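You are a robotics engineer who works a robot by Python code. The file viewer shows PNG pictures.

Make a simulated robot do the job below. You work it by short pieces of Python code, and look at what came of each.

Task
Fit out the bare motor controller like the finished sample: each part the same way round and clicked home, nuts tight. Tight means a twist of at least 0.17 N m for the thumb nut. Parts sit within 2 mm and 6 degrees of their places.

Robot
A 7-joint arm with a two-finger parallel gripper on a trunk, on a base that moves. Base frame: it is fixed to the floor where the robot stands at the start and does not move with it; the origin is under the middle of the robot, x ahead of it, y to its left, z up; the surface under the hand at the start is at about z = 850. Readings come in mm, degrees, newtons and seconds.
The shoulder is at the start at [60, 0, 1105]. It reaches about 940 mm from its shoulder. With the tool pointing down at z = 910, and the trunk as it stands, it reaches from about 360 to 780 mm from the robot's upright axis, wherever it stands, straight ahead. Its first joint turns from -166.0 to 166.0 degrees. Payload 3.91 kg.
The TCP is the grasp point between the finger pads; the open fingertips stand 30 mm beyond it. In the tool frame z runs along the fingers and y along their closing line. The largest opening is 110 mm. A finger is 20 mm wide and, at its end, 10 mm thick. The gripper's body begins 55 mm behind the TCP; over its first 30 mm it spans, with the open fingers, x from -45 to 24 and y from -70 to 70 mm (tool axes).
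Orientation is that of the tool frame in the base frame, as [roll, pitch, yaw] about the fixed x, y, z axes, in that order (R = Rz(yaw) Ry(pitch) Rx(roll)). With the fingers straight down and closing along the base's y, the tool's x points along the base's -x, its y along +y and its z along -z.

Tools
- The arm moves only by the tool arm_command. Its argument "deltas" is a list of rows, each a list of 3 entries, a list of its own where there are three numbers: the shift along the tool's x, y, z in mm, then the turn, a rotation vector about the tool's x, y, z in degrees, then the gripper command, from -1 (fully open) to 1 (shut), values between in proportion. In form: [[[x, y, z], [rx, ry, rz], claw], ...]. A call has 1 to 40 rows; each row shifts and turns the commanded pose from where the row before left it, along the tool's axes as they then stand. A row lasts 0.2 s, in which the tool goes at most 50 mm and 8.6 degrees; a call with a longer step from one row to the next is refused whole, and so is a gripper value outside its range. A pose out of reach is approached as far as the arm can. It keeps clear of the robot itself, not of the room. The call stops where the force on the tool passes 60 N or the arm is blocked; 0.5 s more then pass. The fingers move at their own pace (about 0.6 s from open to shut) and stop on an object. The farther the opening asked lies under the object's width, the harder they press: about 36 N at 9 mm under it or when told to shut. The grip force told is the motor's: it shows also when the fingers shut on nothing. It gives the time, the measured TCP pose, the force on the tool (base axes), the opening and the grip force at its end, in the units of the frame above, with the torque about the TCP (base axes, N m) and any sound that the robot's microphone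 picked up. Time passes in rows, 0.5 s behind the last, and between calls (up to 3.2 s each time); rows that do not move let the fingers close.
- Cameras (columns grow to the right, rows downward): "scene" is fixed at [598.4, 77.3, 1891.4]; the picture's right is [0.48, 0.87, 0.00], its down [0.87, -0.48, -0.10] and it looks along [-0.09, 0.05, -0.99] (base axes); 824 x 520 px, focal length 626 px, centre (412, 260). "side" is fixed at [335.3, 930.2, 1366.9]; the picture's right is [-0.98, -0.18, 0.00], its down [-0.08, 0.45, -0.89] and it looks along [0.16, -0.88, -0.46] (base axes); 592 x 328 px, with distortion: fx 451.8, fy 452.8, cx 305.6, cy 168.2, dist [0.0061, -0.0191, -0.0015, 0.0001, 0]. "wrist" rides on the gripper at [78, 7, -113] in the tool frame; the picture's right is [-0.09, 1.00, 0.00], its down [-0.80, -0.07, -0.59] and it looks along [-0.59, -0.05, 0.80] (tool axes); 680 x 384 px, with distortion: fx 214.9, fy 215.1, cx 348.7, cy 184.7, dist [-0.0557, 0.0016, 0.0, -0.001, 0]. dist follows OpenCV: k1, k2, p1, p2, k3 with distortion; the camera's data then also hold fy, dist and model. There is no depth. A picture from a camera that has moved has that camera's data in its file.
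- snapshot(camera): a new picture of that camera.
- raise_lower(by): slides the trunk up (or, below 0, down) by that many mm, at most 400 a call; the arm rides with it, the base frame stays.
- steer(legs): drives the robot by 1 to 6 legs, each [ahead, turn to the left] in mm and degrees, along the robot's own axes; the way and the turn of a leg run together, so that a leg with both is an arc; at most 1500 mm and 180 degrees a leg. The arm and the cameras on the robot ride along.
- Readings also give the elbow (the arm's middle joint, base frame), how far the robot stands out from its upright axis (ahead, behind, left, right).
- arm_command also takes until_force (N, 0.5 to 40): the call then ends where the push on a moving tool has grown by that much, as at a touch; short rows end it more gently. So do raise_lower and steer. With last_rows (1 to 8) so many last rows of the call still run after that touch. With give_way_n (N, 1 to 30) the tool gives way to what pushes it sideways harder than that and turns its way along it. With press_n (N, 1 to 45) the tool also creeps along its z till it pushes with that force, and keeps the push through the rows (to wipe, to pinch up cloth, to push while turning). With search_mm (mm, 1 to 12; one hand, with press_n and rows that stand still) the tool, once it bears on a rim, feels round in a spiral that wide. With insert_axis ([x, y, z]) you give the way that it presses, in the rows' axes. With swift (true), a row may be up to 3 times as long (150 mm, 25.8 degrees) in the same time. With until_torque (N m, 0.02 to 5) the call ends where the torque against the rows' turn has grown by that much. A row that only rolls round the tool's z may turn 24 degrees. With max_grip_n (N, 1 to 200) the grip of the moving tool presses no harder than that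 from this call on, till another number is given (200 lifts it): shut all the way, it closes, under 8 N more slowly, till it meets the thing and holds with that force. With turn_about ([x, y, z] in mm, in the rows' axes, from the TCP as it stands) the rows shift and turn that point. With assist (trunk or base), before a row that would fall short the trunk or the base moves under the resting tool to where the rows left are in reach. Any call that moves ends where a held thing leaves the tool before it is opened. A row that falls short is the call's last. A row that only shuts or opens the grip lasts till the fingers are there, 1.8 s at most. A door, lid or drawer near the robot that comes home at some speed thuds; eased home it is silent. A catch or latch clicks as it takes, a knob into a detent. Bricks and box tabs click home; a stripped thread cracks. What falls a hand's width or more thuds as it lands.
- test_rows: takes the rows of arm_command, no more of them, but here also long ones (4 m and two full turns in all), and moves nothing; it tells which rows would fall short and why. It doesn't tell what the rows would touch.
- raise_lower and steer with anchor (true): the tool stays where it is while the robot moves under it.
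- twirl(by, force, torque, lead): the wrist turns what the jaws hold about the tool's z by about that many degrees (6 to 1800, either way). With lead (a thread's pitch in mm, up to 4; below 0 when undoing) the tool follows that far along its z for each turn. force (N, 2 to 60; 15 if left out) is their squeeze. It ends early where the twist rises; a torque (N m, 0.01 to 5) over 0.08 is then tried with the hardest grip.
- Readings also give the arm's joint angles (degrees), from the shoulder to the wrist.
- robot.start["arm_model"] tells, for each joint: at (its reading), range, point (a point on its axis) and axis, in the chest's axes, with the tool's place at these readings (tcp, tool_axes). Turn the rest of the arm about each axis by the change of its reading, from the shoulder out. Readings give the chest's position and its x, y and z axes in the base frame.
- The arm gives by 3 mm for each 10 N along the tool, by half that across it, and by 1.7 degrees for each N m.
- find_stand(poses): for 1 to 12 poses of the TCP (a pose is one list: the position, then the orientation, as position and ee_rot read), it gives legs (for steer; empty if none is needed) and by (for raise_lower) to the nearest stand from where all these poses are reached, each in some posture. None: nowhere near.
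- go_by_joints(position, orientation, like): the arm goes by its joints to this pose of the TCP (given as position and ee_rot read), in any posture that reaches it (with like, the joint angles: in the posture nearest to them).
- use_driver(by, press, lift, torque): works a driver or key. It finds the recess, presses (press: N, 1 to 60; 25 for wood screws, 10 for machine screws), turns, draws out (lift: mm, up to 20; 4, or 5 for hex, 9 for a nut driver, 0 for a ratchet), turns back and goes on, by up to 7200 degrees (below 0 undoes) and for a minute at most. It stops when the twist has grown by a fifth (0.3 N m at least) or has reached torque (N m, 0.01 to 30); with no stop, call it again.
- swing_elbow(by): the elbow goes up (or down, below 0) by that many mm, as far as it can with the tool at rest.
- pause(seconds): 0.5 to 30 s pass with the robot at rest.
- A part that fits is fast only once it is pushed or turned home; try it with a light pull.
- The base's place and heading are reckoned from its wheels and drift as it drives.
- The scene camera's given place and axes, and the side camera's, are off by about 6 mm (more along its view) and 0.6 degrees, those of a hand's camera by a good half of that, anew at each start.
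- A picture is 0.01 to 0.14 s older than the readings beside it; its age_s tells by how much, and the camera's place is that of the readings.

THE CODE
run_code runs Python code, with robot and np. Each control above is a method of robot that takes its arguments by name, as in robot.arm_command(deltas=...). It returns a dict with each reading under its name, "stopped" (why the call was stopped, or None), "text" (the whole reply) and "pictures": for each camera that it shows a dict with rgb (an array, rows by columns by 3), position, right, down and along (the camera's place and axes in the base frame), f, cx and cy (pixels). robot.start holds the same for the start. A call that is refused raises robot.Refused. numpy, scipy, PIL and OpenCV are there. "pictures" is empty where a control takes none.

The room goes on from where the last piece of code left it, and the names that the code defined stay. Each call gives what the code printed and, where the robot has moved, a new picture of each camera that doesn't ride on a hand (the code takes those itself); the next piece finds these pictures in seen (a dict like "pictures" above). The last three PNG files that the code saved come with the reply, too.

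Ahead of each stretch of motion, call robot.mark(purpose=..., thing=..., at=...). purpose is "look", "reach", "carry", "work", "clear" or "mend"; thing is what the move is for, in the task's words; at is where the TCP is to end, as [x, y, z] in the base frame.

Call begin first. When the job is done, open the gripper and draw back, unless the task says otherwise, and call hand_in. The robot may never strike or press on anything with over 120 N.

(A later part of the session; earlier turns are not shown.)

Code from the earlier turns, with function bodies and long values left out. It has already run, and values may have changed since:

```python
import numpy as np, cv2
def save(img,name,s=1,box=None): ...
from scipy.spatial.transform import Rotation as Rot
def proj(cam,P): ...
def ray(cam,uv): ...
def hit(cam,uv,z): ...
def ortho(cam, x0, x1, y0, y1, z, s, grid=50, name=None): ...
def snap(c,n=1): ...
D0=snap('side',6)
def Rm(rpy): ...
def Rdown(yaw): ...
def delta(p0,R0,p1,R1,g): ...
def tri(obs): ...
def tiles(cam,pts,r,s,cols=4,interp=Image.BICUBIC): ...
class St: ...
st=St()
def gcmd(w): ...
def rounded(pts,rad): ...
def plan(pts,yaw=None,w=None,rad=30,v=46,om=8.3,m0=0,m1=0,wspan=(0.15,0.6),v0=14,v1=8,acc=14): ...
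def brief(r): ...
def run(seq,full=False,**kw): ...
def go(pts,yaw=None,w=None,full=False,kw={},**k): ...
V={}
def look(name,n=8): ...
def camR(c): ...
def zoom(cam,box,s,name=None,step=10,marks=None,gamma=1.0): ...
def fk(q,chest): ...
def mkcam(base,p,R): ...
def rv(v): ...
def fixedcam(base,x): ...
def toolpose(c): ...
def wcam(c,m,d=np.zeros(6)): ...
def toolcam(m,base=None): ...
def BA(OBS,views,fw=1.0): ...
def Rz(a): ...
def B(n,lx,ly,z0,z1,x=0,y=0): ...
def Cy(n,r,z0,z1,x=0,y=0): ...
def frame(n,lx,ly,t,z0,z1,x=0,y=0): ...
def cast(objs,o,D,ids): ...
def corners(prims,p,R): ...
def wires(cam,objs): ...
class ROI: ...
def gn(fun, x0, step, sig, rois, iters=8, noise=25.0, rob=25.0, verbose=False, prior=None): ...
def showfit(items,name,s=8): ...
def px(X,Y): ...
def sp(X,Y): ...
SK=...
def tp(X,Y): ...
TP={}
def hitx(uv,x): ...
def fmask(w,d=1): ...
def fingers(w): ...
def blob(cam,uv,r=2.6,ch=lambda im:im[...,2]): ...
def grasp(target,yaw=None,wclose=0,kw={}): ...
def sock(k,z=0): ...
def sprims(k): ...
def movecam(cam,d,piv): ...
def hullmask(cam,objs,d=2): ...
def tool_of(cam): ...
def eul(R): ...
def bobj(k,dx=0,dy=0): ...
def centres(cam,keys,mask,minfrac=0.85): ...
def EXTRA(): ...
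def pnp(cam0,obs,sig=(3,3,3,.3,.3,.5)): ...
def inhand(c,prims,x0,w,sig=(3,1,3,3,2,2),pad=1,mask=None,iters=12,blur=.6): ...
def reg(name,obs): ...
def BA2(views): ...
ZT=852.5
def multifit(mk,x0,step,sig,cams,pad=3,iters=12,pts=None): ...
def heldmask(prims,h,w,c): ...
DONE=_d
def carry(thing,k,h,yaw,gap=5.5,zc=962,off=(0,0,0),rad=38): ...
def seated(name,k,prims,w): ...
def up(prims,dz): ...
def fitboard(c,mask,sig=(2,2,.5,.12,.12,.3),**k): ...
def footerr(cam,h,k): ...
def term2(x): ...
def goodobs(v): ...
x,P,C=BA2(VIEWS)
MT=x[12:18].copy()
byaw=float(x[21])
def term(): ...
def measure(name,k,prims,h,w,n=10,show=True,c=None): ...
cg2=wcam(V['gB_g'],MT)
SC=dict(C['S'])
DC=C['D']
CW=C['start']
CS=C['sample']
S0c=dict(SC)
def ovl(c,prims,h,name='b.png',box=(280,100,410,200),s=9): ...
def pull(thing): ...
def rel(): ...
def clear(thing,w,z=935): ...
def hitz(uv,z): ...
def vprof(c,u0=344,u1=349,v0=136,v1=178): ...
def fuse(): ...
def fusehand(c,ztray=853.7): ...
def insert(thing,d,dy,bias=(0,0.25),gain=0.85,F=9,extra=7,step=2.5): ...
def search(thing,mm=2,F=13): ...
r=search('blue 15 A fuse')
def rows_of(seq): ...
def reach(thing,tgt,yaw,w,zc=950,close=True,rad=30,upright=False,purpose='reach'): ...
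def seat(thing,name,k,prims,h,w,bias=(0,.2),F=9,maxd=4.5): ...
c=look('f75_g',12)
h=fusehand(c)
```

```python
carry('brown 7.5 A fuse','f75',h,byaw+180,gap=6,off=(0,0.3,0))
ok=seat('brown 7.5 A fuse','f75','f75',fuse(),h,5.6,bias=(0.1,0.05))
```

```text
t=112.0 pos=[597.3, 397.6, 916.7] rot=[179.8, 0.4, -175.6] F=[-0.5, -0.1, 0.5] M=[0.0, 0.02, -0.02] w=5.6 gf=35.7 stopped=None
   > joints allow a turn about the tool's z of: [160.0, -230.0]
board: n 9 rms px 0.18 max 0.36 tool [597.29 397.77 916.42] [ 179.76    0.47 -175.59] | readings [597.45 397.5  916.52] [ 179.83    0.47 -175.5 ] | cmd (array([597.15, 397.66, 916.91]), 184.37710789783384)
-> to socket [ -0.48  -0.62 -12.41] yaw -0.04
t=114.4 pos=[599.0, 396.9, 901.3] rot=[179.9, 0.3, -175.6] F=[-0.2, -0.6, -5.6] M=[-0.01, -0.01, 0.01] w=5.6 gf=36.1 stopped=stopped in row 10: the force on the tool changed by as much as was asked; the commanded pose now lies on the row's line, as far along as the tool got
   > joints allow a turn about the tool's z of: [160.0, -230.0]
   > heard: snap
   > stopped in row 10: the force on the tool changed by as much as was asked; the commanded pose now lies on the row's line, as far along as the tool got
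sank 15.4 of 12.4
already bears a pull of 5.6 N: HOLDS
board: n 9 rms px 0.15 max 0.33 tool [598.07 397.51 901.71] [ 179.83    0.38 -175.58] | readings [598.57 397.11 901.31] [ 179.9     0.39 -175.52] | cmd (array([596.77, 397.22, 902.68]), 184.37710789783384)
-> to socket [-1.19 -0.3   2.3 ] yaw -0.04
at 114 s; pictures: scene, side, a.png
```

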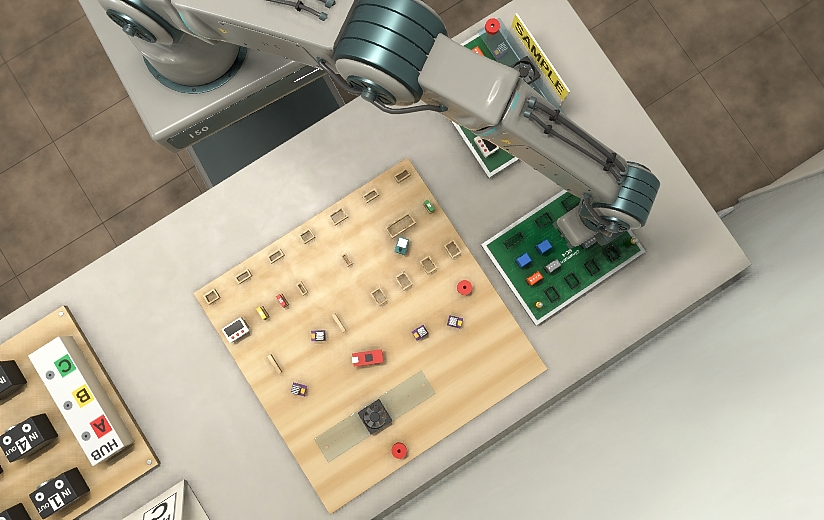

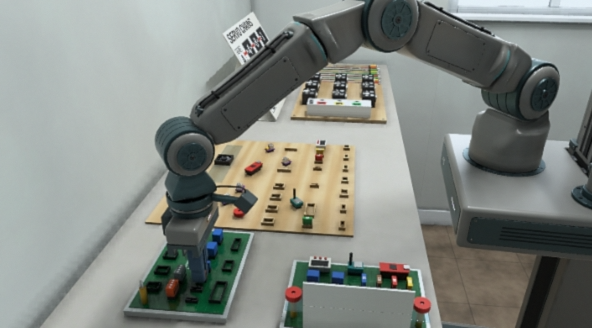

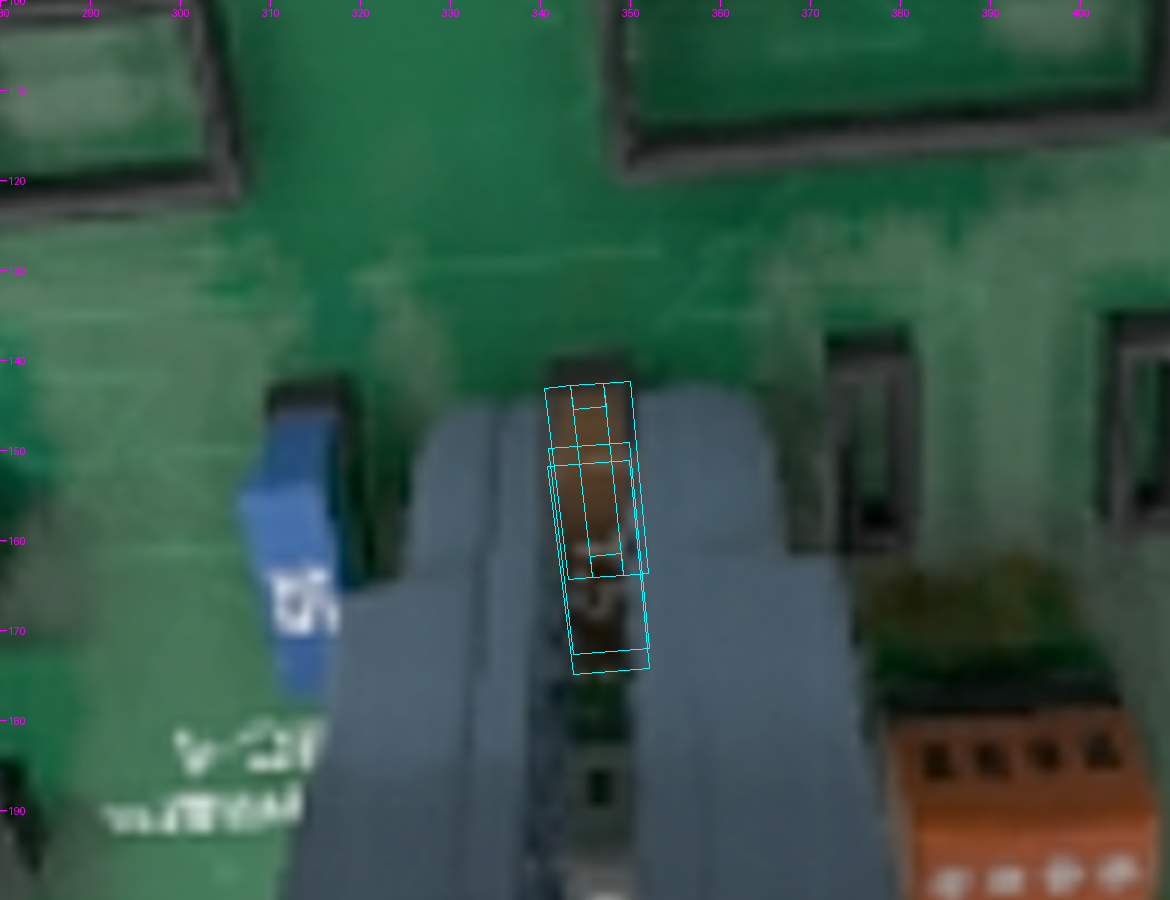

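```python
def clear(thing,w,z=935):
    robot.mark(purpose='clear',thing=thing,at=[float(st.p[0]),float(st.p[1]),z])
    p=st.p.copy(); seq=[]; f=st.r['force'][2]
    if f<-2.5: p=p+[0,0,0.3*f]; seq.append((p,st.yaw,w))
    seq.append((p,st.yaw,w)); w0,p0=st.w,st.p; st.w=w; st.p=p; seq+=plan([[p[0],p[1],z]],v0=8,v1=16); st.w,st.p=w0,p0
    r=run(seq); st.p[2]+=0.8*(r['position'][2]-0.3-st.p[2]); return r
r=clear('brown 7.5 A fuse',13,928)
DONE['f75']=fuse()
insert.__defaults__=((0,0.25),0.85,9,11,2.5)
if 'pop' not in r['text']:
    reach('red 10 A fuse',[TP['f10'][0],TP['f10'][1]+.3,899.5],183.9,18)
    c=look('f10_g',12); print(toolpose(c)[0],st.p); h=fusehand(c)
    ovl(c,fuse(),h,box=(310,120,385,195),s=12)
```

```text
t=115.5 pos=[596.8, 397.3, 929.7] rot=[179.8, 0.3, -175.6] F=[-0.8, 0.5, 0.1] M=[-0.01, 0.03, -0.01] w=12.5 gf=0.1 stopped=None
   > joints allow a turn about the tool's z of: [160.0, -230.0]
t=119.4 pos=[472.3, -80.3, 896.3] rot=[179.7, 0.6, -175.8] F=[0.2, -0.1, 0.0] M=[0.03, 0.0, -0.01] w=5.4 gf=36.0 stopped=None
   > joints allow a turn about the tool's z of: [250.0, -220.0]
[473.06 -79.57 896.36] [472.78 -80.71 899.5 ]
fuse edges 174.3 142.6 -> x -0.53 -0.11 z 42.7
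at 119 s; pictures: scene, side, b.png
```

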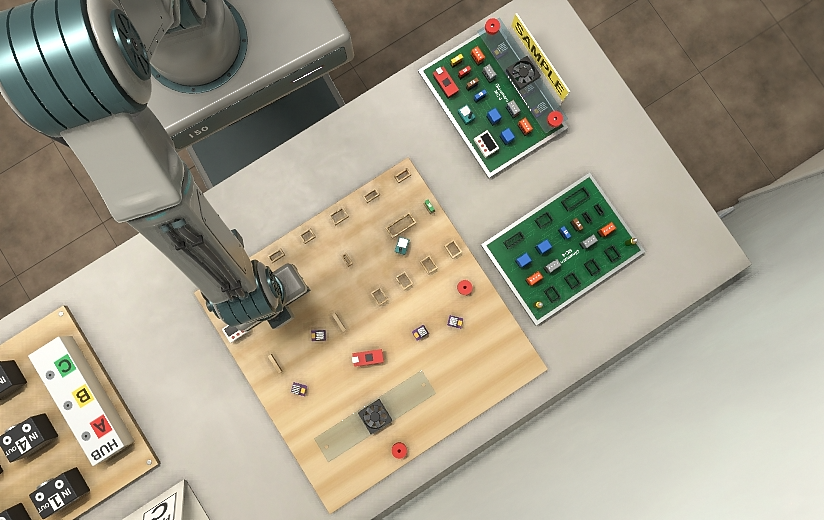

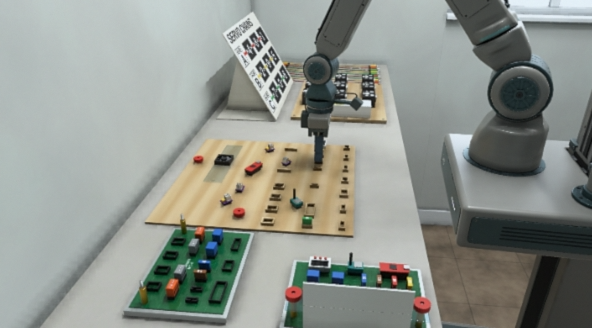

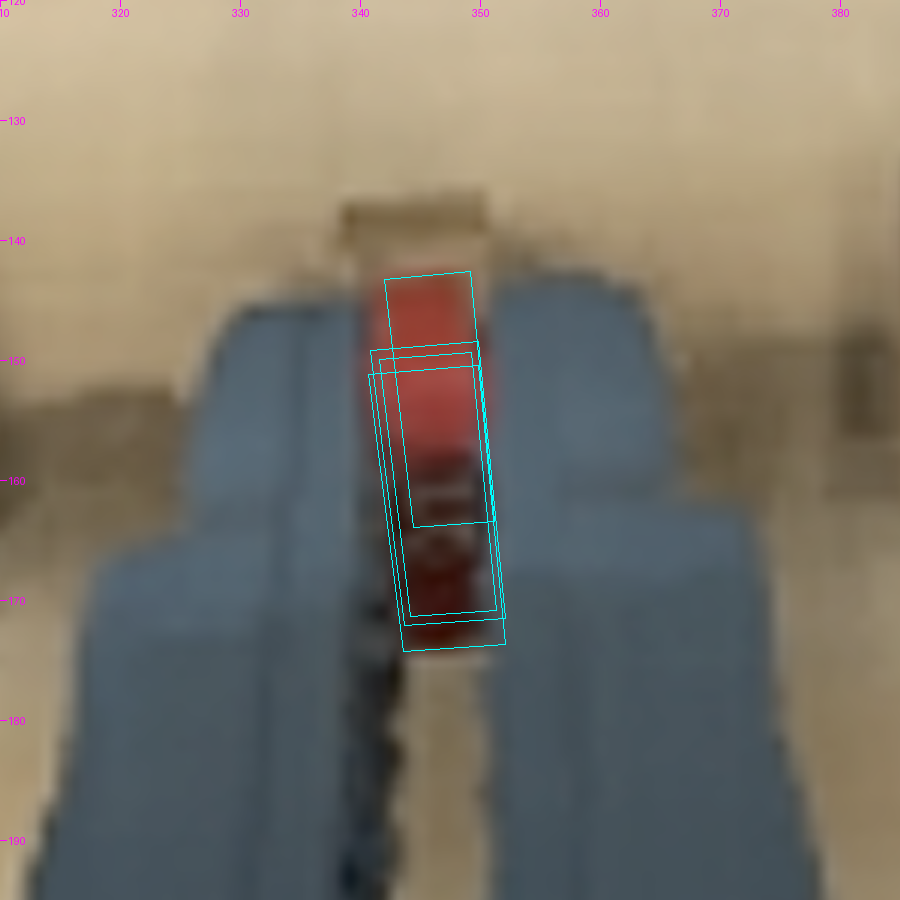

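```python
def nest(k): return frame('n',20.3,8.7,2.2,0,7.5)
def disp(h=17.5): return [B('body',25.5,36,h-9,h,3.2),B('scr',14,30,h,h+.2,6.5)]+[Cy('btn',2.2,h,h+2,-5.5,y) for y in(-9,0,9)]
for v in('f15_g','f75_g','f10_g'):
    cm=wcam(V[v],MT); out=[]
    for k in('f20','f10','f75','f15'):
        if v.startswith(k): continue
        pres=(k=='f20') or (k=='f10' and v!='f10_g') or (k=='f75' and v=='f15_g')
        pr=(up(fuse(),1.2) if pres else [])+nest(k)
        mk=lambda x:[(pr,np.array([TP[k][0]+x[0],TP[k][1]+x[1],ZT]),Rz(3.9))]
        y,e,it=multifit(mk,[0,0],[.3,.3],[4,4],[cm]); p=mk(y)[0][1]; out.append((k,(p-cm['position'])[:2].round(2).tolist(),y.round(2).tolist()))
    print(v,cm['position'],out)
for v in('f75_g','f75_s','f75_in','f15_g','f15_in2'): print(v); vprof(V[v],345,349,167,179)
```

```text
f15_g [ 383.02   44.41 1013.82] [('f20', [92.44, -162.24], [0.18, 0.24]), ('f10', [89.92, -125.49], [0.16, -0.07]), ('f75', [87.38, -88.69], [0.39, -0.15])]
f75_g [ 389.65  -41.4  1010.84] [('f20', [87.81, -78.51], [2.18, -1.83]), ('f10', [85.02, -41.11], [1.9, -1.5]), ('f15', [76.6, 83.17], [1.67, 0.55])]
f10_g [ 391.75  -77.7  1010.79] [('f20', [84.09, -40.18], [0.57, 0.19]), ('f75', [79.18, 33.47], [0.93, -0.1]), ('f15', [73.58, 120.83], [0.75, 1.9])]
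f75_g
[[167 168 169 170 171 172 173 174 175 176 177 178]
 [ 29  32  22  20  21  22  21  32  62  82  87  86]
 [ 23  26  16  12  13  13  13  24  53  73  78  76]
 [ 18  21  11   7   8   8   7  15  40  56  60  56]]
f75_s
[[167 168 169 170 171 172 173 174 175 176 177 178]
 [ 25  26  14   9  10  10   9  13  25  22  16  11]
 [ 22  23  11   6   6   7   7  13  28  26  22  17]
 [ 21  22   9   4   4   6   6  12  26  25  20  15]]
f75_in
[[167 168 169 170 171 172 173 174 175 176 177 178]
 [ 27  27  15   9  10  10  10  12  20   7   2   2]
 [ 26  26  14   8   8   8   9  14  26  17  14  15]
 [ 23  23  10   4   5   6   6   9  18   8   5   6]]
f15_g
[[167 168 169 170 171 172 173 174 175 176 177 178]
 [  7   8  10  10  17  58  75  83  86  90  90  91]
 [ 10  12  14  13  18  55  68  75  77  80  81  80]
 [ 17  18  19  18  20  50  57  59  59  62  62  61]]
f15_in2
[[167 168 169 170 171 172 173 174 175 176 177 178]
 [  1   1   2   1   4  24  27  28  28  44  51  55]
 [  8   9  10  10  14  36  41  43  44  59  66  70]
 [ 17  18  18  18  20  36  36  34  34  49  57  60]]
at 119 s; pictures: none, as the robot has not moved
```

```python
h=np.array([0.5,-0.4,41.0,0,0,0])
carry('red 10 A fuse','f10',h,byaw+180,gap=6,off=(0,0.3,0))
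ok=seat('red 10 A fuse','f10','f10',fuse(),h,5.4,bias=(0.1,0.0))
```

```text
t=123.1 pos=[597.2, 420.8, 916.0] rot=[180.0, 0.3, -175.4] F=[-0.8, 0.2, -0.8] M=[-0.02, -0.01, 0.0] w=5.4 gf=35.9 stopped=None
   > joints allow a turn about the tool's z of: [150.0, -230.0]
board: n 9 rms px 0.18 max 0.41 tool [597.05 421.34 916.  ] [ 179.88    0.32 -175.47] | readings [597.38 420.8  916.29] [ 179.98    0.34 -175.41] | cmd (array([596.74, 421.7 , 915.2 ]), 184.37710789783384)
-> to socket [ -0.54  -0.04 -13.7 ] yaw -0.15
t=125.5 pos=[594.3, 421.7, 905.0] rot=[-179.9, 0.2, -175.4] F=[-2.1, -0.3, -5.0] M=[-0.01, 0.08, 0.01] w=5.4 gf=36.0 stopped=None
   > joints allow a turn about the tool's z of: [160.0, -230.0]
   > a touch in row 8; it went on from row 12
   > heard: snap
sank 11.0 of 13.7
already bears a pull of 5.0 N: HOLDS
board: n 9 rms px 0.14 max 0.32 tool [596.24 421.82 903.94] [ 179.93    0.16 -175.47] | readings [595.02 421.96 904.48] [-179.93    0.18 -175.4 ] | cmd (array([596.32, 421.67, 906.2 ]), 184.37710789783384)
-> to socket [ 0.38 -0.48 -1.64] yaw -0.16
at 126 s; pictures: scene, side, a.png
```

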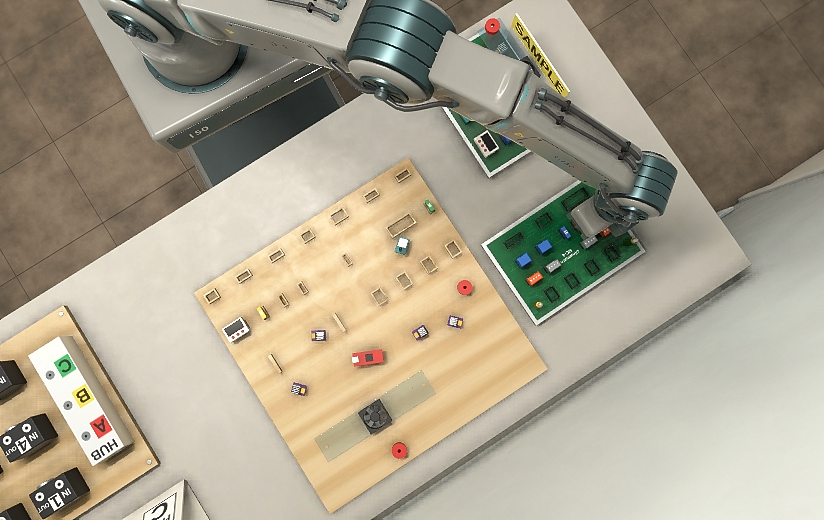

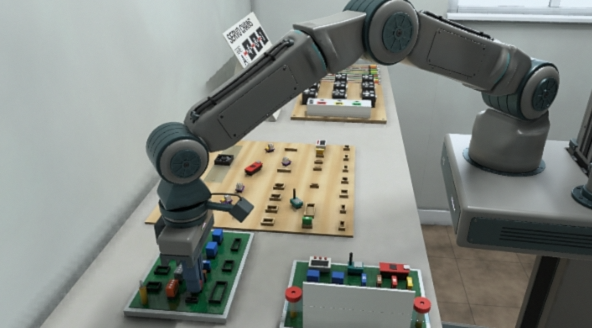

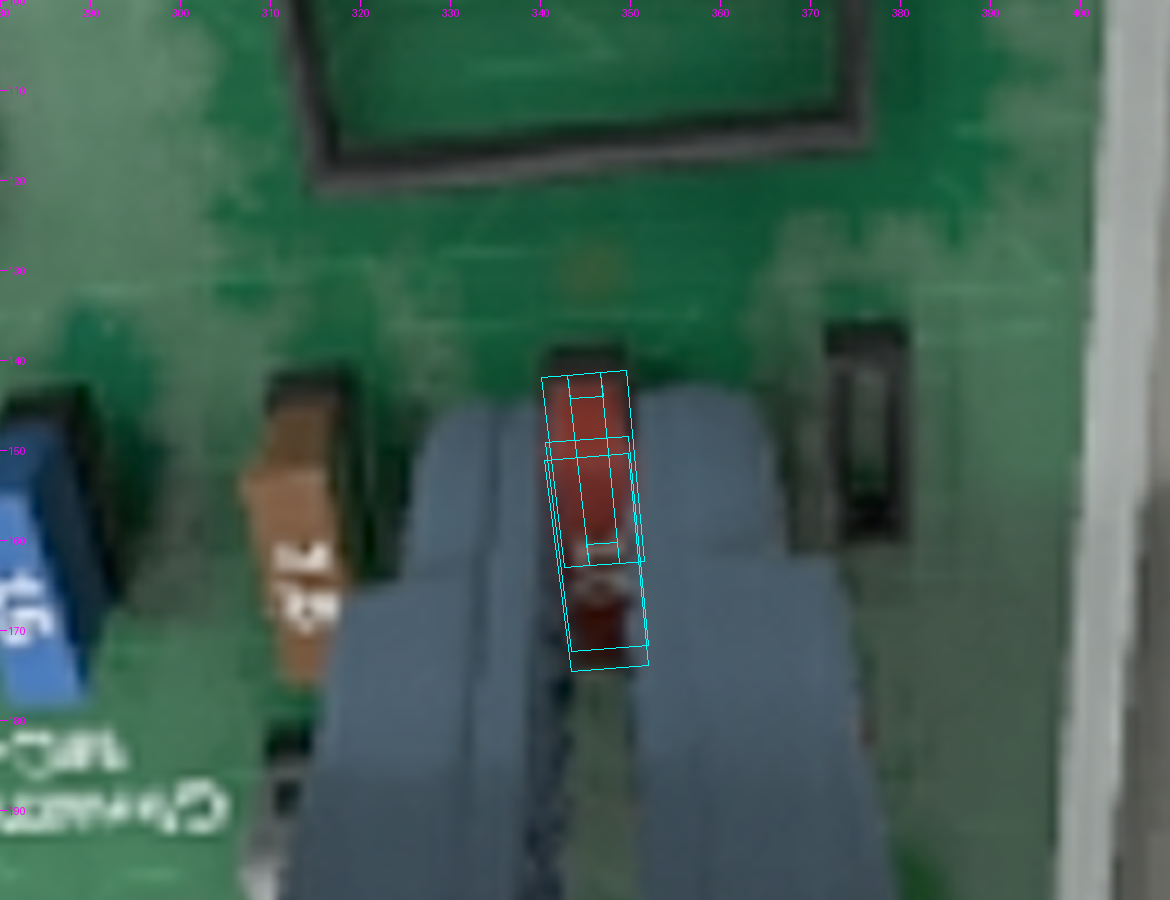

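```python
def insert(thing,d,dy,bias=(0,0.25),gain=0.85,F=9,extra=11,step=2.5):
    R=Rz(st.yaw-180); e=(d[:2]-(R@np.r_[bias,0])[:2])*gain; dyaw=float(np.clip(dy,-4,4))*(0.8 if abs(dy)>.7 else 0)
    robot.mark(purpose='work',thing=thing,at=[float(st.p[0]+e[0]),float(st.p[1]+e[1]),float(st.p[2]+d[2])])
    pa=st.p+np.r_[e,-0.8]; n=int(np.ceil((-d[2]+extra)/step)); y=st.yaw+dyaw
    seq=[(pa,y,0)]+[(pa+[0,0,-step*i],y,0) for i in range(1,n+1)]; seq.append((seq[-1][0]+[0,0,-1.7],y,0))
    zr=st.r['position'][2]; r=run(seq,until_force=F,last_rows=1)
    if r['stopped'] or 'a touch' in r['text']: st.p[2]=r['position'][2]-0.3-r['force'][2]*0.3
    print('sank %.1f of %.1f'%(zr-r['position'][2],-d[2])); return r
r=clear('red 10 A fuse',13,928)
DONE['f10']=fuse()
if 'pop' not in r['text']:
    reach('yellow 20 A fuse',[TP['f20'][0],TP['f20'][1],900],183.9,18,upright=True)
    c=look('f20_g',12); print(toolpose(c)[0],st.p); h=fusehand(c)
    ovl(c,fuse(),h,box=(310,120,385,195),s=12); zoom(c,(200,100,480,230),5,'a.png')
```

```text
t=126.7 pos=[598.4, 421.2, 926.1] rot=[179.6, 0.4, -175.4] F=[-1.0, 0.0, -0.6] M=[-0.01, 0.03, -0.03] w=12.3 gf=0.0 stopped=None
   > joints allow a turn about the tool's z of: [150.0, -230.0]
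t=130.8 pos=[474.7, -116.0, 901.1] rot=[-179.8, 0.2, -176.4] F=[0.7, -0.6, 0.7] M=[0.05, 0.0, 0.01] w=5.8 gf=35.8 stopped=None
   > joints allow a turn about the tool's z of: [250.0, -210.0]
[ 474.58 -116.49  900.99] [ 475.28 -118.07  900.  ]
fuse edges 170.3 139.9 -> x 0.03 0.03 z 47.3
at 131 s; pictures: scene, side, b.png, a.png
```

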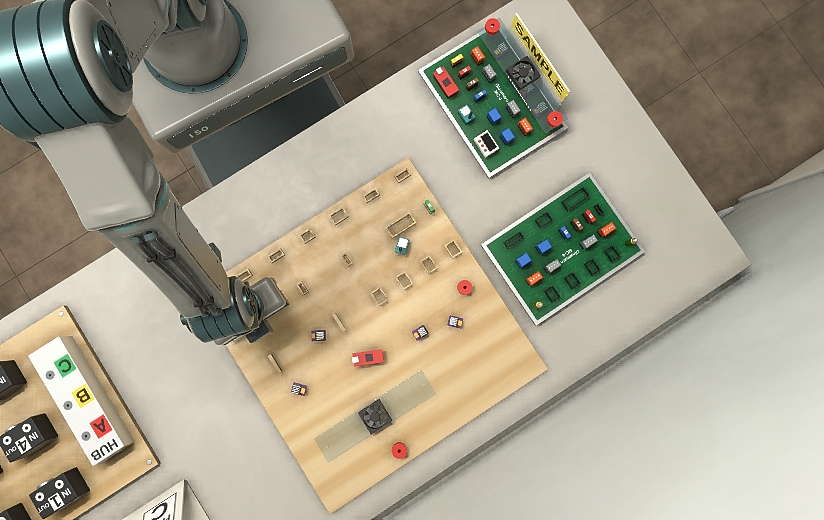

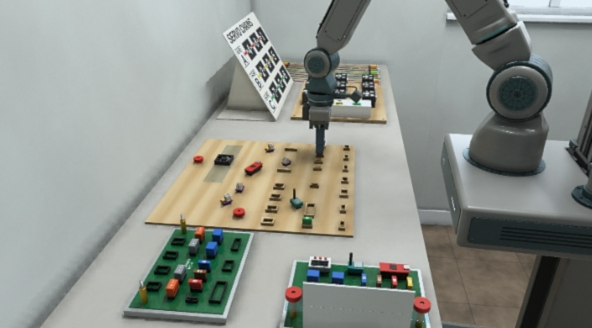

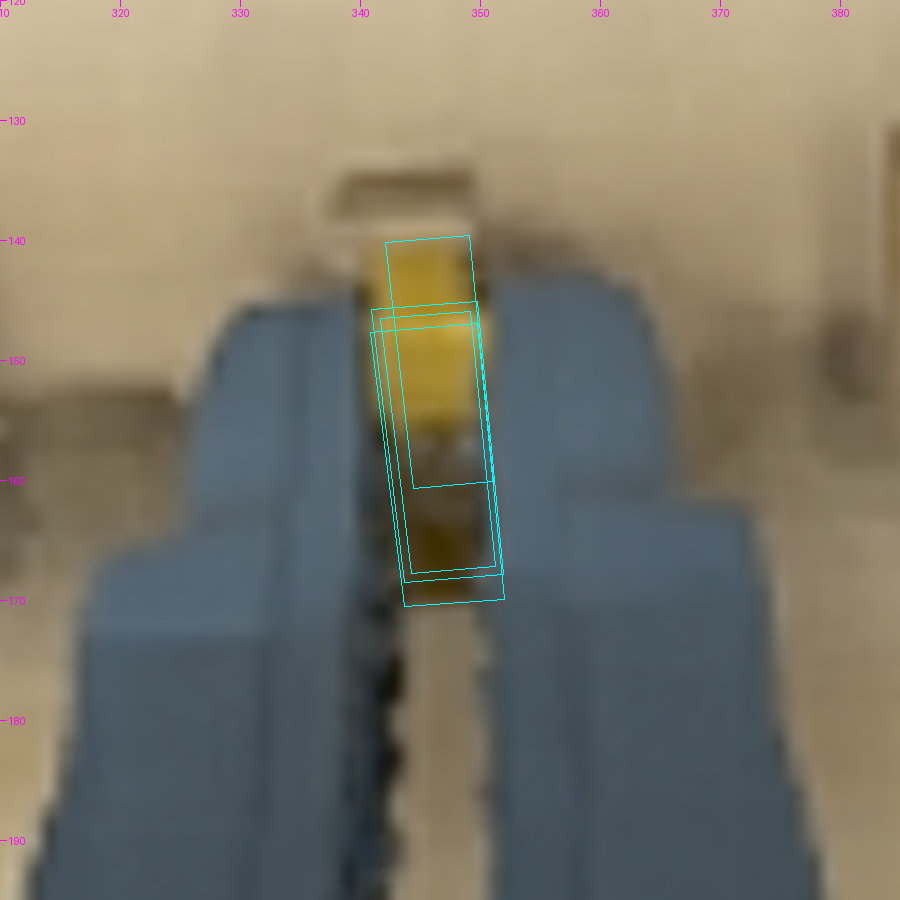

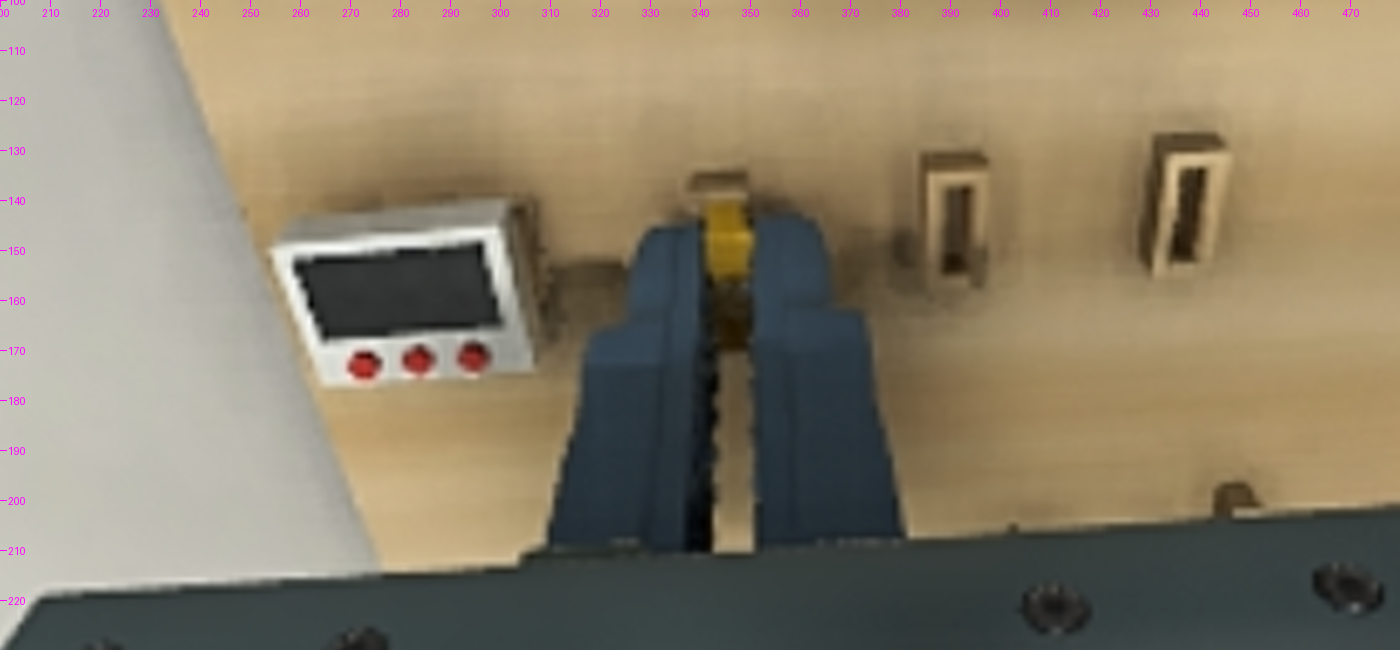

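```python
h=np.array([0.15,-0.45,47.1,0,0,0])
carry('yellow 20 A fuse','f20',h,byaw+180,gap=6,off=(0,0,0),zc=965)
c=look('f20_s0',8); vprof(V['f20_g'],345,349,136,175); vprof(c,345,349,136,175)
ok=seat('yellow 20 A fuse','f20','f20',fuse(),h,5.8,bias=(0.0,0.0))
```

```text
t=134.9 pos=[593.2, 445.9, 920.7] rot=[-179.9, 0.1, -175.8] F=[-0.1, 0.7, -0.9] M=[0.01, 0.01, 0.01] w=5.7 gf=35.8 stopped=None
   > joints allow a turn about the tool's z of: [150.0, -230.0]
[[136 137 138 139 140 141 142 143 144 145 146 147 148 149 150 151 152 153 154 155 156 157 158 159 160 161 162 163 164 165 166 167 168 169 170 171 172 173 174]
 [ 85 102 124 148 128 120 120 126 130 135 142 164 155 142 136 137 133 125 117  87  66  62  54  50  47  45  46  44  37  36  37  39  40  39  56  81  90  92  93]
 [ 67  84 104 126 104  93  91  96 100 103 108 130 122 110 106 107 104  98  92  66  52  52  47  42  39  36  38  34  26  24  25  26  28  26  43  69  78  81  80]
 [ 41  55  72  88  56  35  24  24  23  21  20  36  30  24  24  27  26  24  28  18  19  32  31  26  22  20  22  17   7   3   3   4   6   6  23  50  59  60  58]]
[[136 137 138 139 140 141 142 143 144 145 146 147 148 149 150 151 152 153 154 155 156 157 158 159 160 161 162 163 164 165 166 167 168 169 170 171 172 173 174]
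 [ 24  16  12  18  87 116 124 128 130 133 138 152 119  88  86  86  83  78  73  67  64  67  61  56  51  48  50  46  37  36  35  34  33  31  26  25  38  48  52]
 [ 28  21  14  15  77 100 104 106 107 110 114 128  96  67  67  68  66  61  57  54  54  60  56  50  45  44  46  40  30  28  27  26  26  26  22  19  26  29  29]
 [ 26  16   7   2  34  36  27  24  22  20  21  37  19   4  12  15  14  12  11  14  24  40  40  36  30  29  32  25  10   6   4   4   6   8   8   8  16  17  17]]
board: n 10 rms px 0.16 max 0.41 tool [593.16 446.44 921.31] [-179.93    0.08 -175.85] | readings [593.41 446.41 921.34] [-179.86    0.11 -175.8 ] | cmd (array([594.55, 445.35, 921.3 ]), 184.37710789783384)
-> to socket [  1.32  -1.03 -12.91] yaw 0.23
t=137.2 pos=[595.5, 445.8, 912.9] rot=[-180.0, -0.1, -175.8] F=[-4.0, 0.6, 4.7] M=[0.04, 0.15, -0.03] w=5.7 gf=36.2 stopped=None
   > joints allow a turn about the tool's z of: [150.0, -230.0]
   > a touch in row 8; it went on from row 12
sank 7.8 of 12.9
board: n 10 rms px 0.20 max 0.49 tool [595.02 445.55 913.24] [-179.93   -0.16 -175.83] | readings [595.34 446.2  913.23] [-179.87   -0.11 -175.8 ] | cmd (array([595.6 , 444.54, 911.19]), 184.37710789783384)
-> to socket [-0.34 -0.13 -4.84] yaw 0.21
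t=141.8 pos=[593.9, 444.8, 907.6] rot=[179.9, 0.6, -176.0] F=[-0.5, -0.6, 1.1] M=[-0.03, 0.02, 0.0] w=5.7 gf=36.1 stopped=stopped in row 2: it sank and bears again, or is held from two sides; the commanded pose is now the measured one
   > mean force: [-2.79, 0.12, 7.88]
   > joints allow a turn about the tool's z of: [150.0, -230.0]
   > the tool went since the first touch: [-0.9, -0.3, -5.5]
   > heard: snap
   > stopped in row 2: it sank and bears again, or is held from two sides; the commanded pose is now the measured one
t=143.3 pos=[593.9, 444.9, 907.7] rot=[180.0, 0.5, -176.0] F=[-0.8, -0.6, -0.2] M=[-0.06, 0.01, -0.01] w=5.7 gf=35.6 stopped=stopped in row 5: the force on the tool changed by as much as was asked; the commanded pose now lies on the row's line, as far along as the tool got
   > joints allow a turn about the tool's z of: [150.0, -230.0]
   > stopped in row 5: the force on the tool changed by as much as was asked; the commanded pose now lies on the row's line, as far along as the tool got
pull: rose 0.1, now 0.2 N HOLDS
board: n 9 rms px 0.17 max 0.32 tool [594.26 445.1  907.65] [ 179.95    0.5  -175.9 ] | readings [594.15 444.8  907.51] [ 179.99    0.52 -175.93] | cmd (array([593.9, 444.8, 907.7]), 184.37710789783384)
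-> to socket [-0.11  0.19  0.75] yaw 0.27
at 143 s; pictures: scene, side, a.png
```

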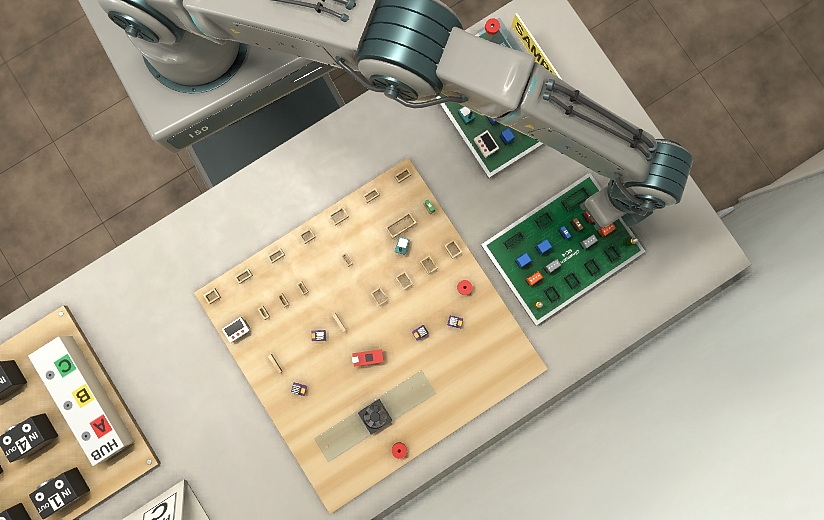

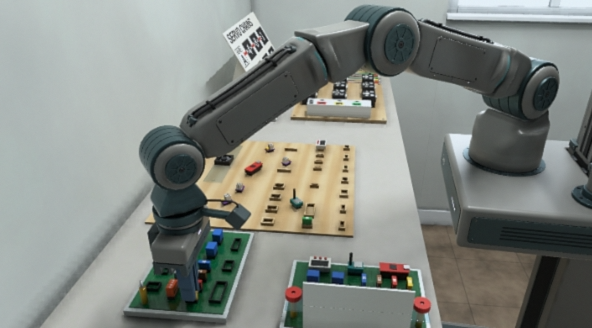

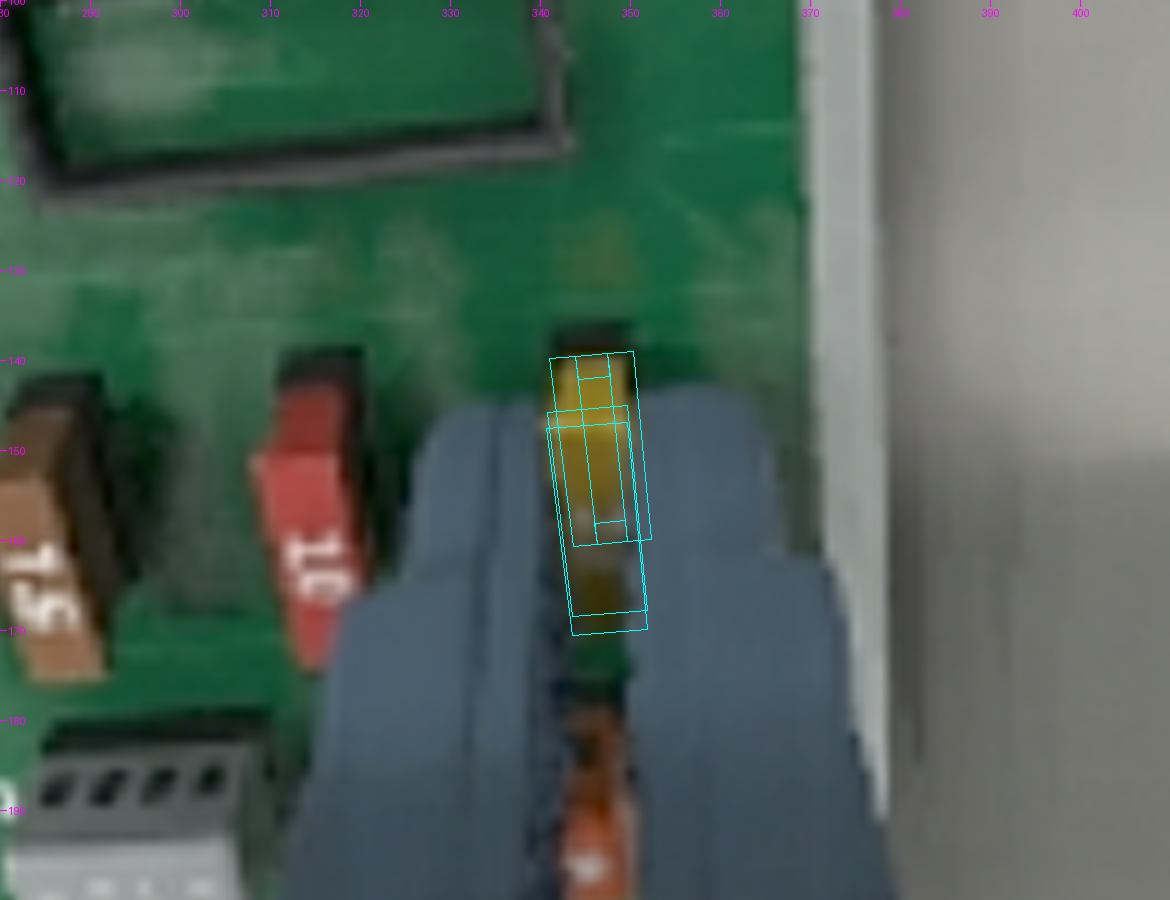

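```python
DONE['f20']=fuse()
dF=P['sF-']-P['sF+']; syaw=np.degrees(np.arctan2(dF[1],dF[0]))%360-90; sp0=(P['sF-']+P['sF+'])/2+Rz(syaw)@np.array([74,0,0]); sp0[2]=860.7; print(syaw,sp0)
def ssock(k): return sp0+Rz(syaw)@np.array([SK[k][0],SK[k][1],0])
DS=dict(DC); DS['rgb']=D0['rgb']; its=[]
def dispm(x):
    off,lx,ly,h,b,so,sl,sw,bo,hb=x
    return [B('body',lx,ly,b,h,off),B('scr',sl,sw,h,h+.2,off+so)]+[Cy('btn',2.2,h,h+hb,off+bo,y) for y in(-9,0,9)]
x0=[4,25.5,36,17,8.5,3.5,14,30,-8.5,1.5]
mk=lambda x:[(dispm(x[:10]),ssock('disp')+Rz(syaw)@np.array([0,x[10],0]),Rz(syaw)),(sprims('disp'),sp0,Rz(syaw))]
yd,e,it=multifit(mk,x0+[0],[.4]*11,[3,2,2,3,2,2,2,2,2,1,1],[CS,S0c,CW,DS],pad=2,iters=16); print('disp',yd,e); its+=it
def radm(x):
    lx,ly,h,b,sy,sl,sw,sh,ay,ah=x
    return [B('body',lx,ly,b,h),B('can',sl,sw,h,h+sh,0,sy),Cy('ant',2.3,h,ah,0,ay)]
x0=[18,26,15,8,3.5,14,14,1.5,-8.5,40]
mk=lambda x:[(radm(x[:10]),ssock('radio')+Rz(syaw)@np.array([x[10],x[11],0]),Rz(syaw)),(sprims('radio'),sp0,Rz(syaw))]
yr,e,it=multifit(mk,x0+[0,0],[.4]*12,[2,2,3,2,2,2,2,1,2,3,1,1],[CS,S0c,CW,DS],pad=2,iters=16); print('radio',yr,e); its+=it
def mcum(x):
    lx,ly,h,b,cy,cl,uy,ux,ul,uh=x
    return [B('body',lx,ly,b,h),B('hdr',lx-2,ly-2,7,b),B('chip',cl,cl,h,h+1,0,cy),B('usb',ux,ul,h,h+uh,0,uy)]
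x0=[21,48,16.5,14,-2,11.5,21,9,10,3]
mk=lambda x:[(mcum(x[:10]),ssock('mcu')+Rz(syaw)@np.array([x[10],x[11],0]),Rz(syaw)),(sprims('mcu'),sp0,Rz(syaw))]
ym,e,it=multifit(mk,x0+[0,0],[.4]*12,[2,2,3,3,2,2,2,2,2,1,1,1],[CS,S0c,DS],pad=2,iters=16); print('mcu',ym,e); its+=it
showfit(its,'a.png',6)
tiles(V['oA_s'],[(37,133),(123,132),(186,140),(212,93),(70,200),(110,237)],36,5,cols=3).save('b.png')
zoom(DS,(200,135,330,225),11,'c.png',gamma=.8)
```

```text
93.45943729251258 [344.04 387.39 860.7 ]
disp [-0.47 26.25 36.37 18.04  8.42  4.98 17.82 29.49 -1.39  3.38 -0.31] 39.38203001158699
radio [17.86 25.14 16.43  9.1   4.61 14.   13.68  2.95 -8.33 43.03 -0.47 -0.53] 15.726978217053393
mcu [20.92 48.42 17.87 13.38 -1.62 12.17 20.32  8.76  9.83  3.26 -0.31 -0.57] 20.933538319081148
at 143 s; pictures: a.png, b.png, c.png
```

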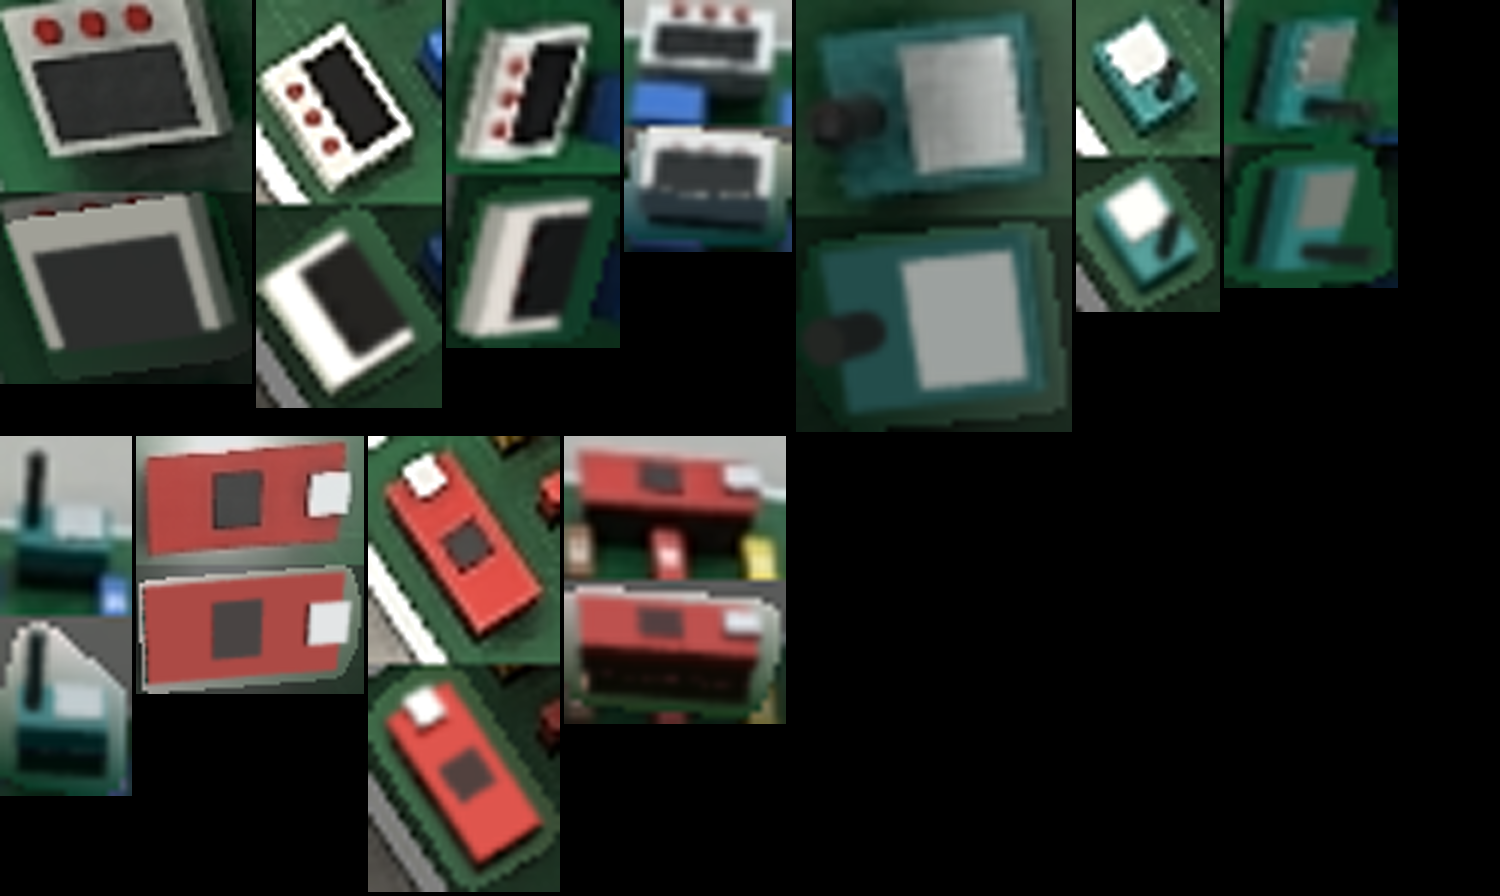

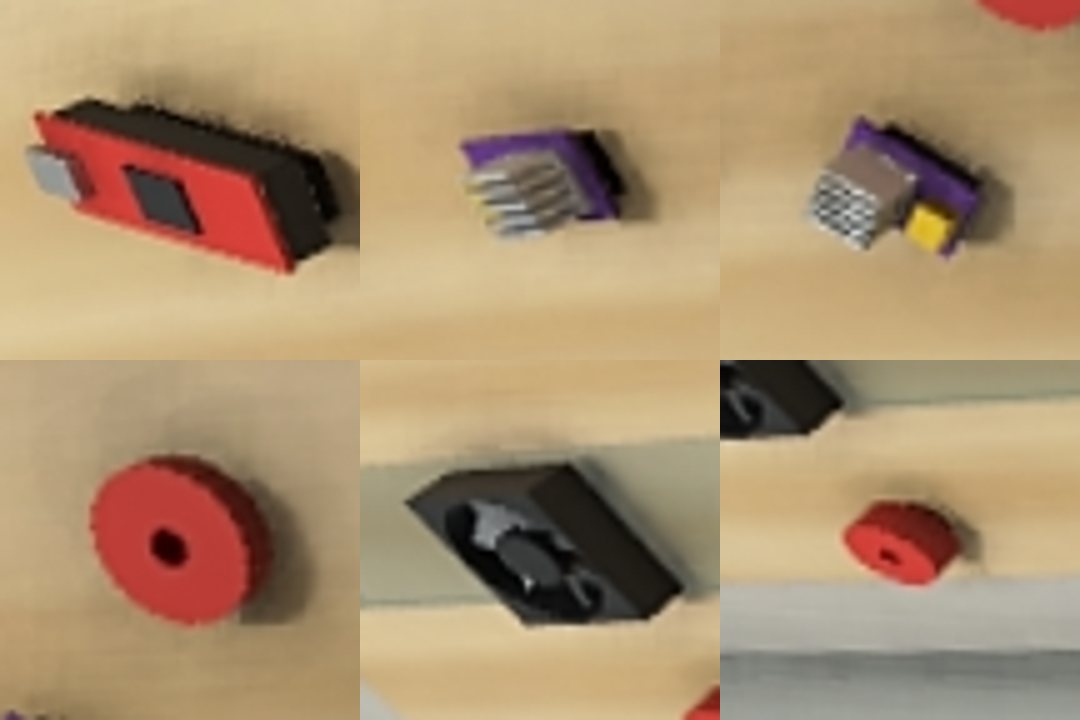

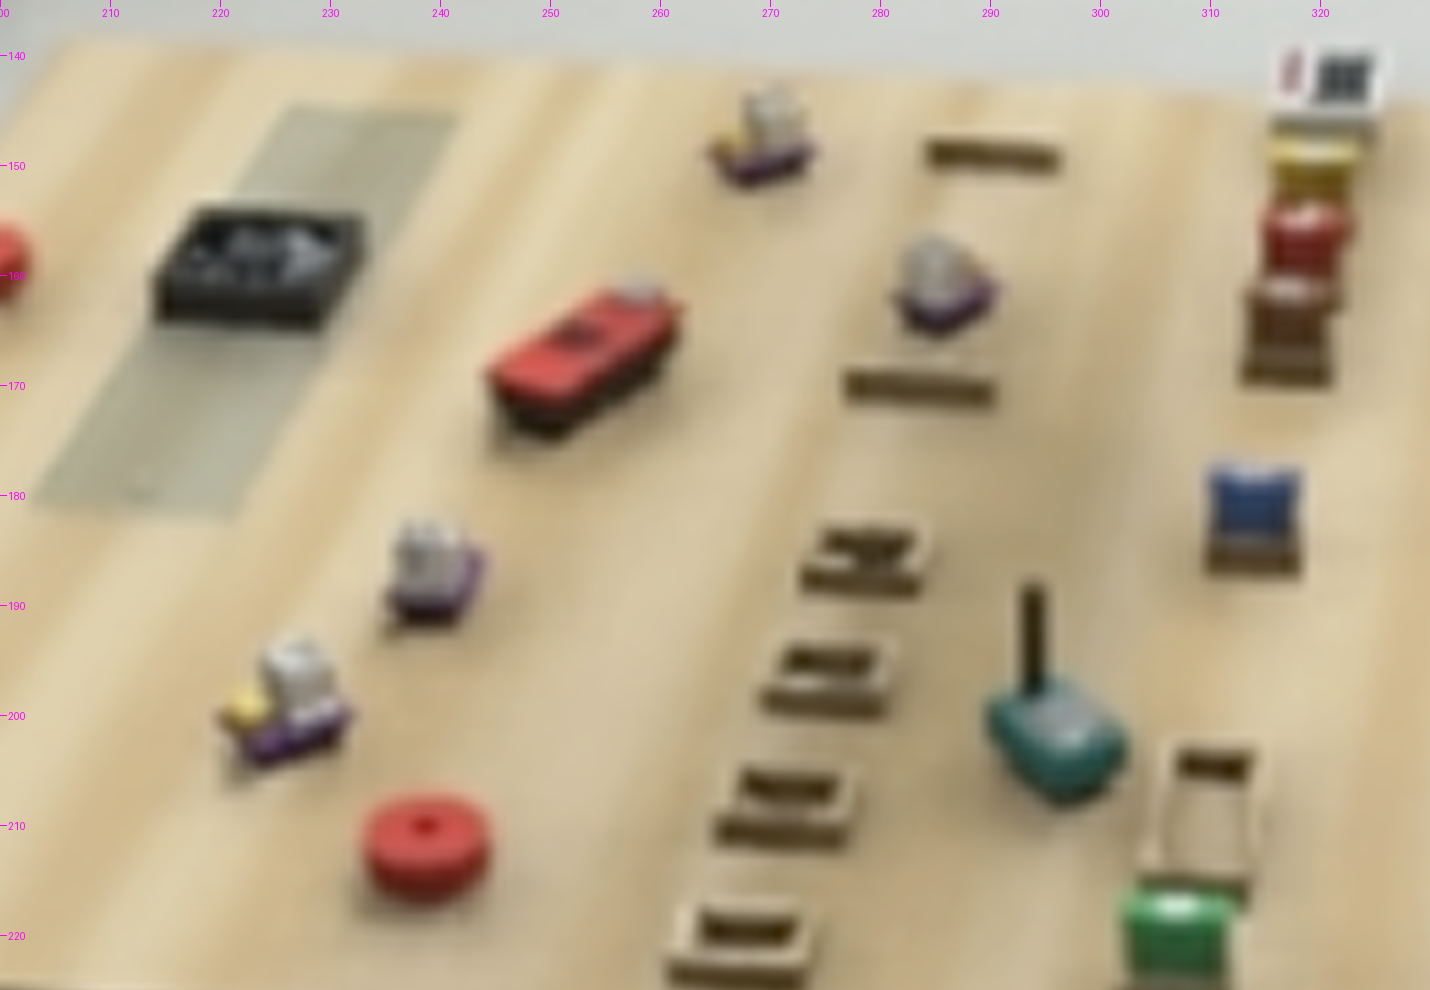

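```python
its=[]; cf20=wcam(V['f20_g'],MT); cf10=wcam(V['f10_g'],MT)
x0=[0,26,36,17.5,8.5,3.5,14,30,-8.5,1.5]
mk=lambda x:[(dispm(np.r_[0,x[:9]]),np.array([x[9],x[10],x[11]]),Rz(x[12]))]
y,e,it=multifit(mk,x0[1:]+[478.5,-168.5,853.7,183.9],[.4]*12+[1],[2,2,.01,2,2,2,2,2,1,3,3,3,2],[cg2,cf20,SC,cf10],pad=2,iters=16); print('disp tray',y,e); its+=it
DM=np.r_[0,y[:9]]; TP['disp']=y[9:].copy()
mk=lambda x:[(dispm(DM),ssock('disp')+Rz(syaw)@np.array(x),Rz(syaw)),(sprims('disp'),sp0,Rz(syaw))]
y,e,it=multifit(mk,[0,0,0],[.4]*3,[2,2,3],[CS,S0c,CW,DS],pad=2); print('disp sample',y,e); its+=it
DM[3]+=y[2]; DM[4]+=y[2]; TP['disp'][2]-=y[2]
def disp(): return dispm(DM)
def radio(): return radm(yr[:10])
def mcu(): return mcum(ym[:10])
coa=V['oA_s']['cb']; cob=V['oB_s']['cb']; crb=V['rB_s']['cb']; cf15=wcam(V['f15_g'],MT); coh=wcam(V['oA_h'],MT)
mk=lambda x:[(radio(),np.array(x[:3]),Rz(x[3]))]
y,e,it=multifit(mk,[489.3,131.3,853.5,45],[.4,.4,.4,1.5],[3,3,3,8],[SC,DS,CW,coh,crb],pad=2,iters=16); print('radio',y,e); its+=it; TP['radio']=y
mk=lambda x:[(mcu()+[B('plug',14,40,1,7)],np.array(x[:3]),Rz(x[3]))]
y,e,it=multifit(mk,[621.5,-4.3,853.5,159],[.4,.4,.4,1],[3,3,3,8],[SC,DS,CW,coa,crb],pad=2,iters=16); print('mcu',y,e); its+=it; TP['mcu']=y
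showfit(its,'a.png',5); print(DM)
```

```text
disp tray [  25.99   36.09   17.5     8.42    3.1    14.77   29.85   -8.68    2.21  478.35 -167.87  854.64  183.95] 21.956161243460045
disp sample [-0.28 -0.26  0.57] 20.9837687322047
radio [488.59 131.28 852.08  45.23] 17.58272354753638
mcu [620.33  -4.31 854.19 160.22] 24.08227287958583
[ 0.   25.99 36.09 18.07  8.99  3.1  14.77 29.85 -8.68  2.21]
at 143 s; pictures: a.png
```

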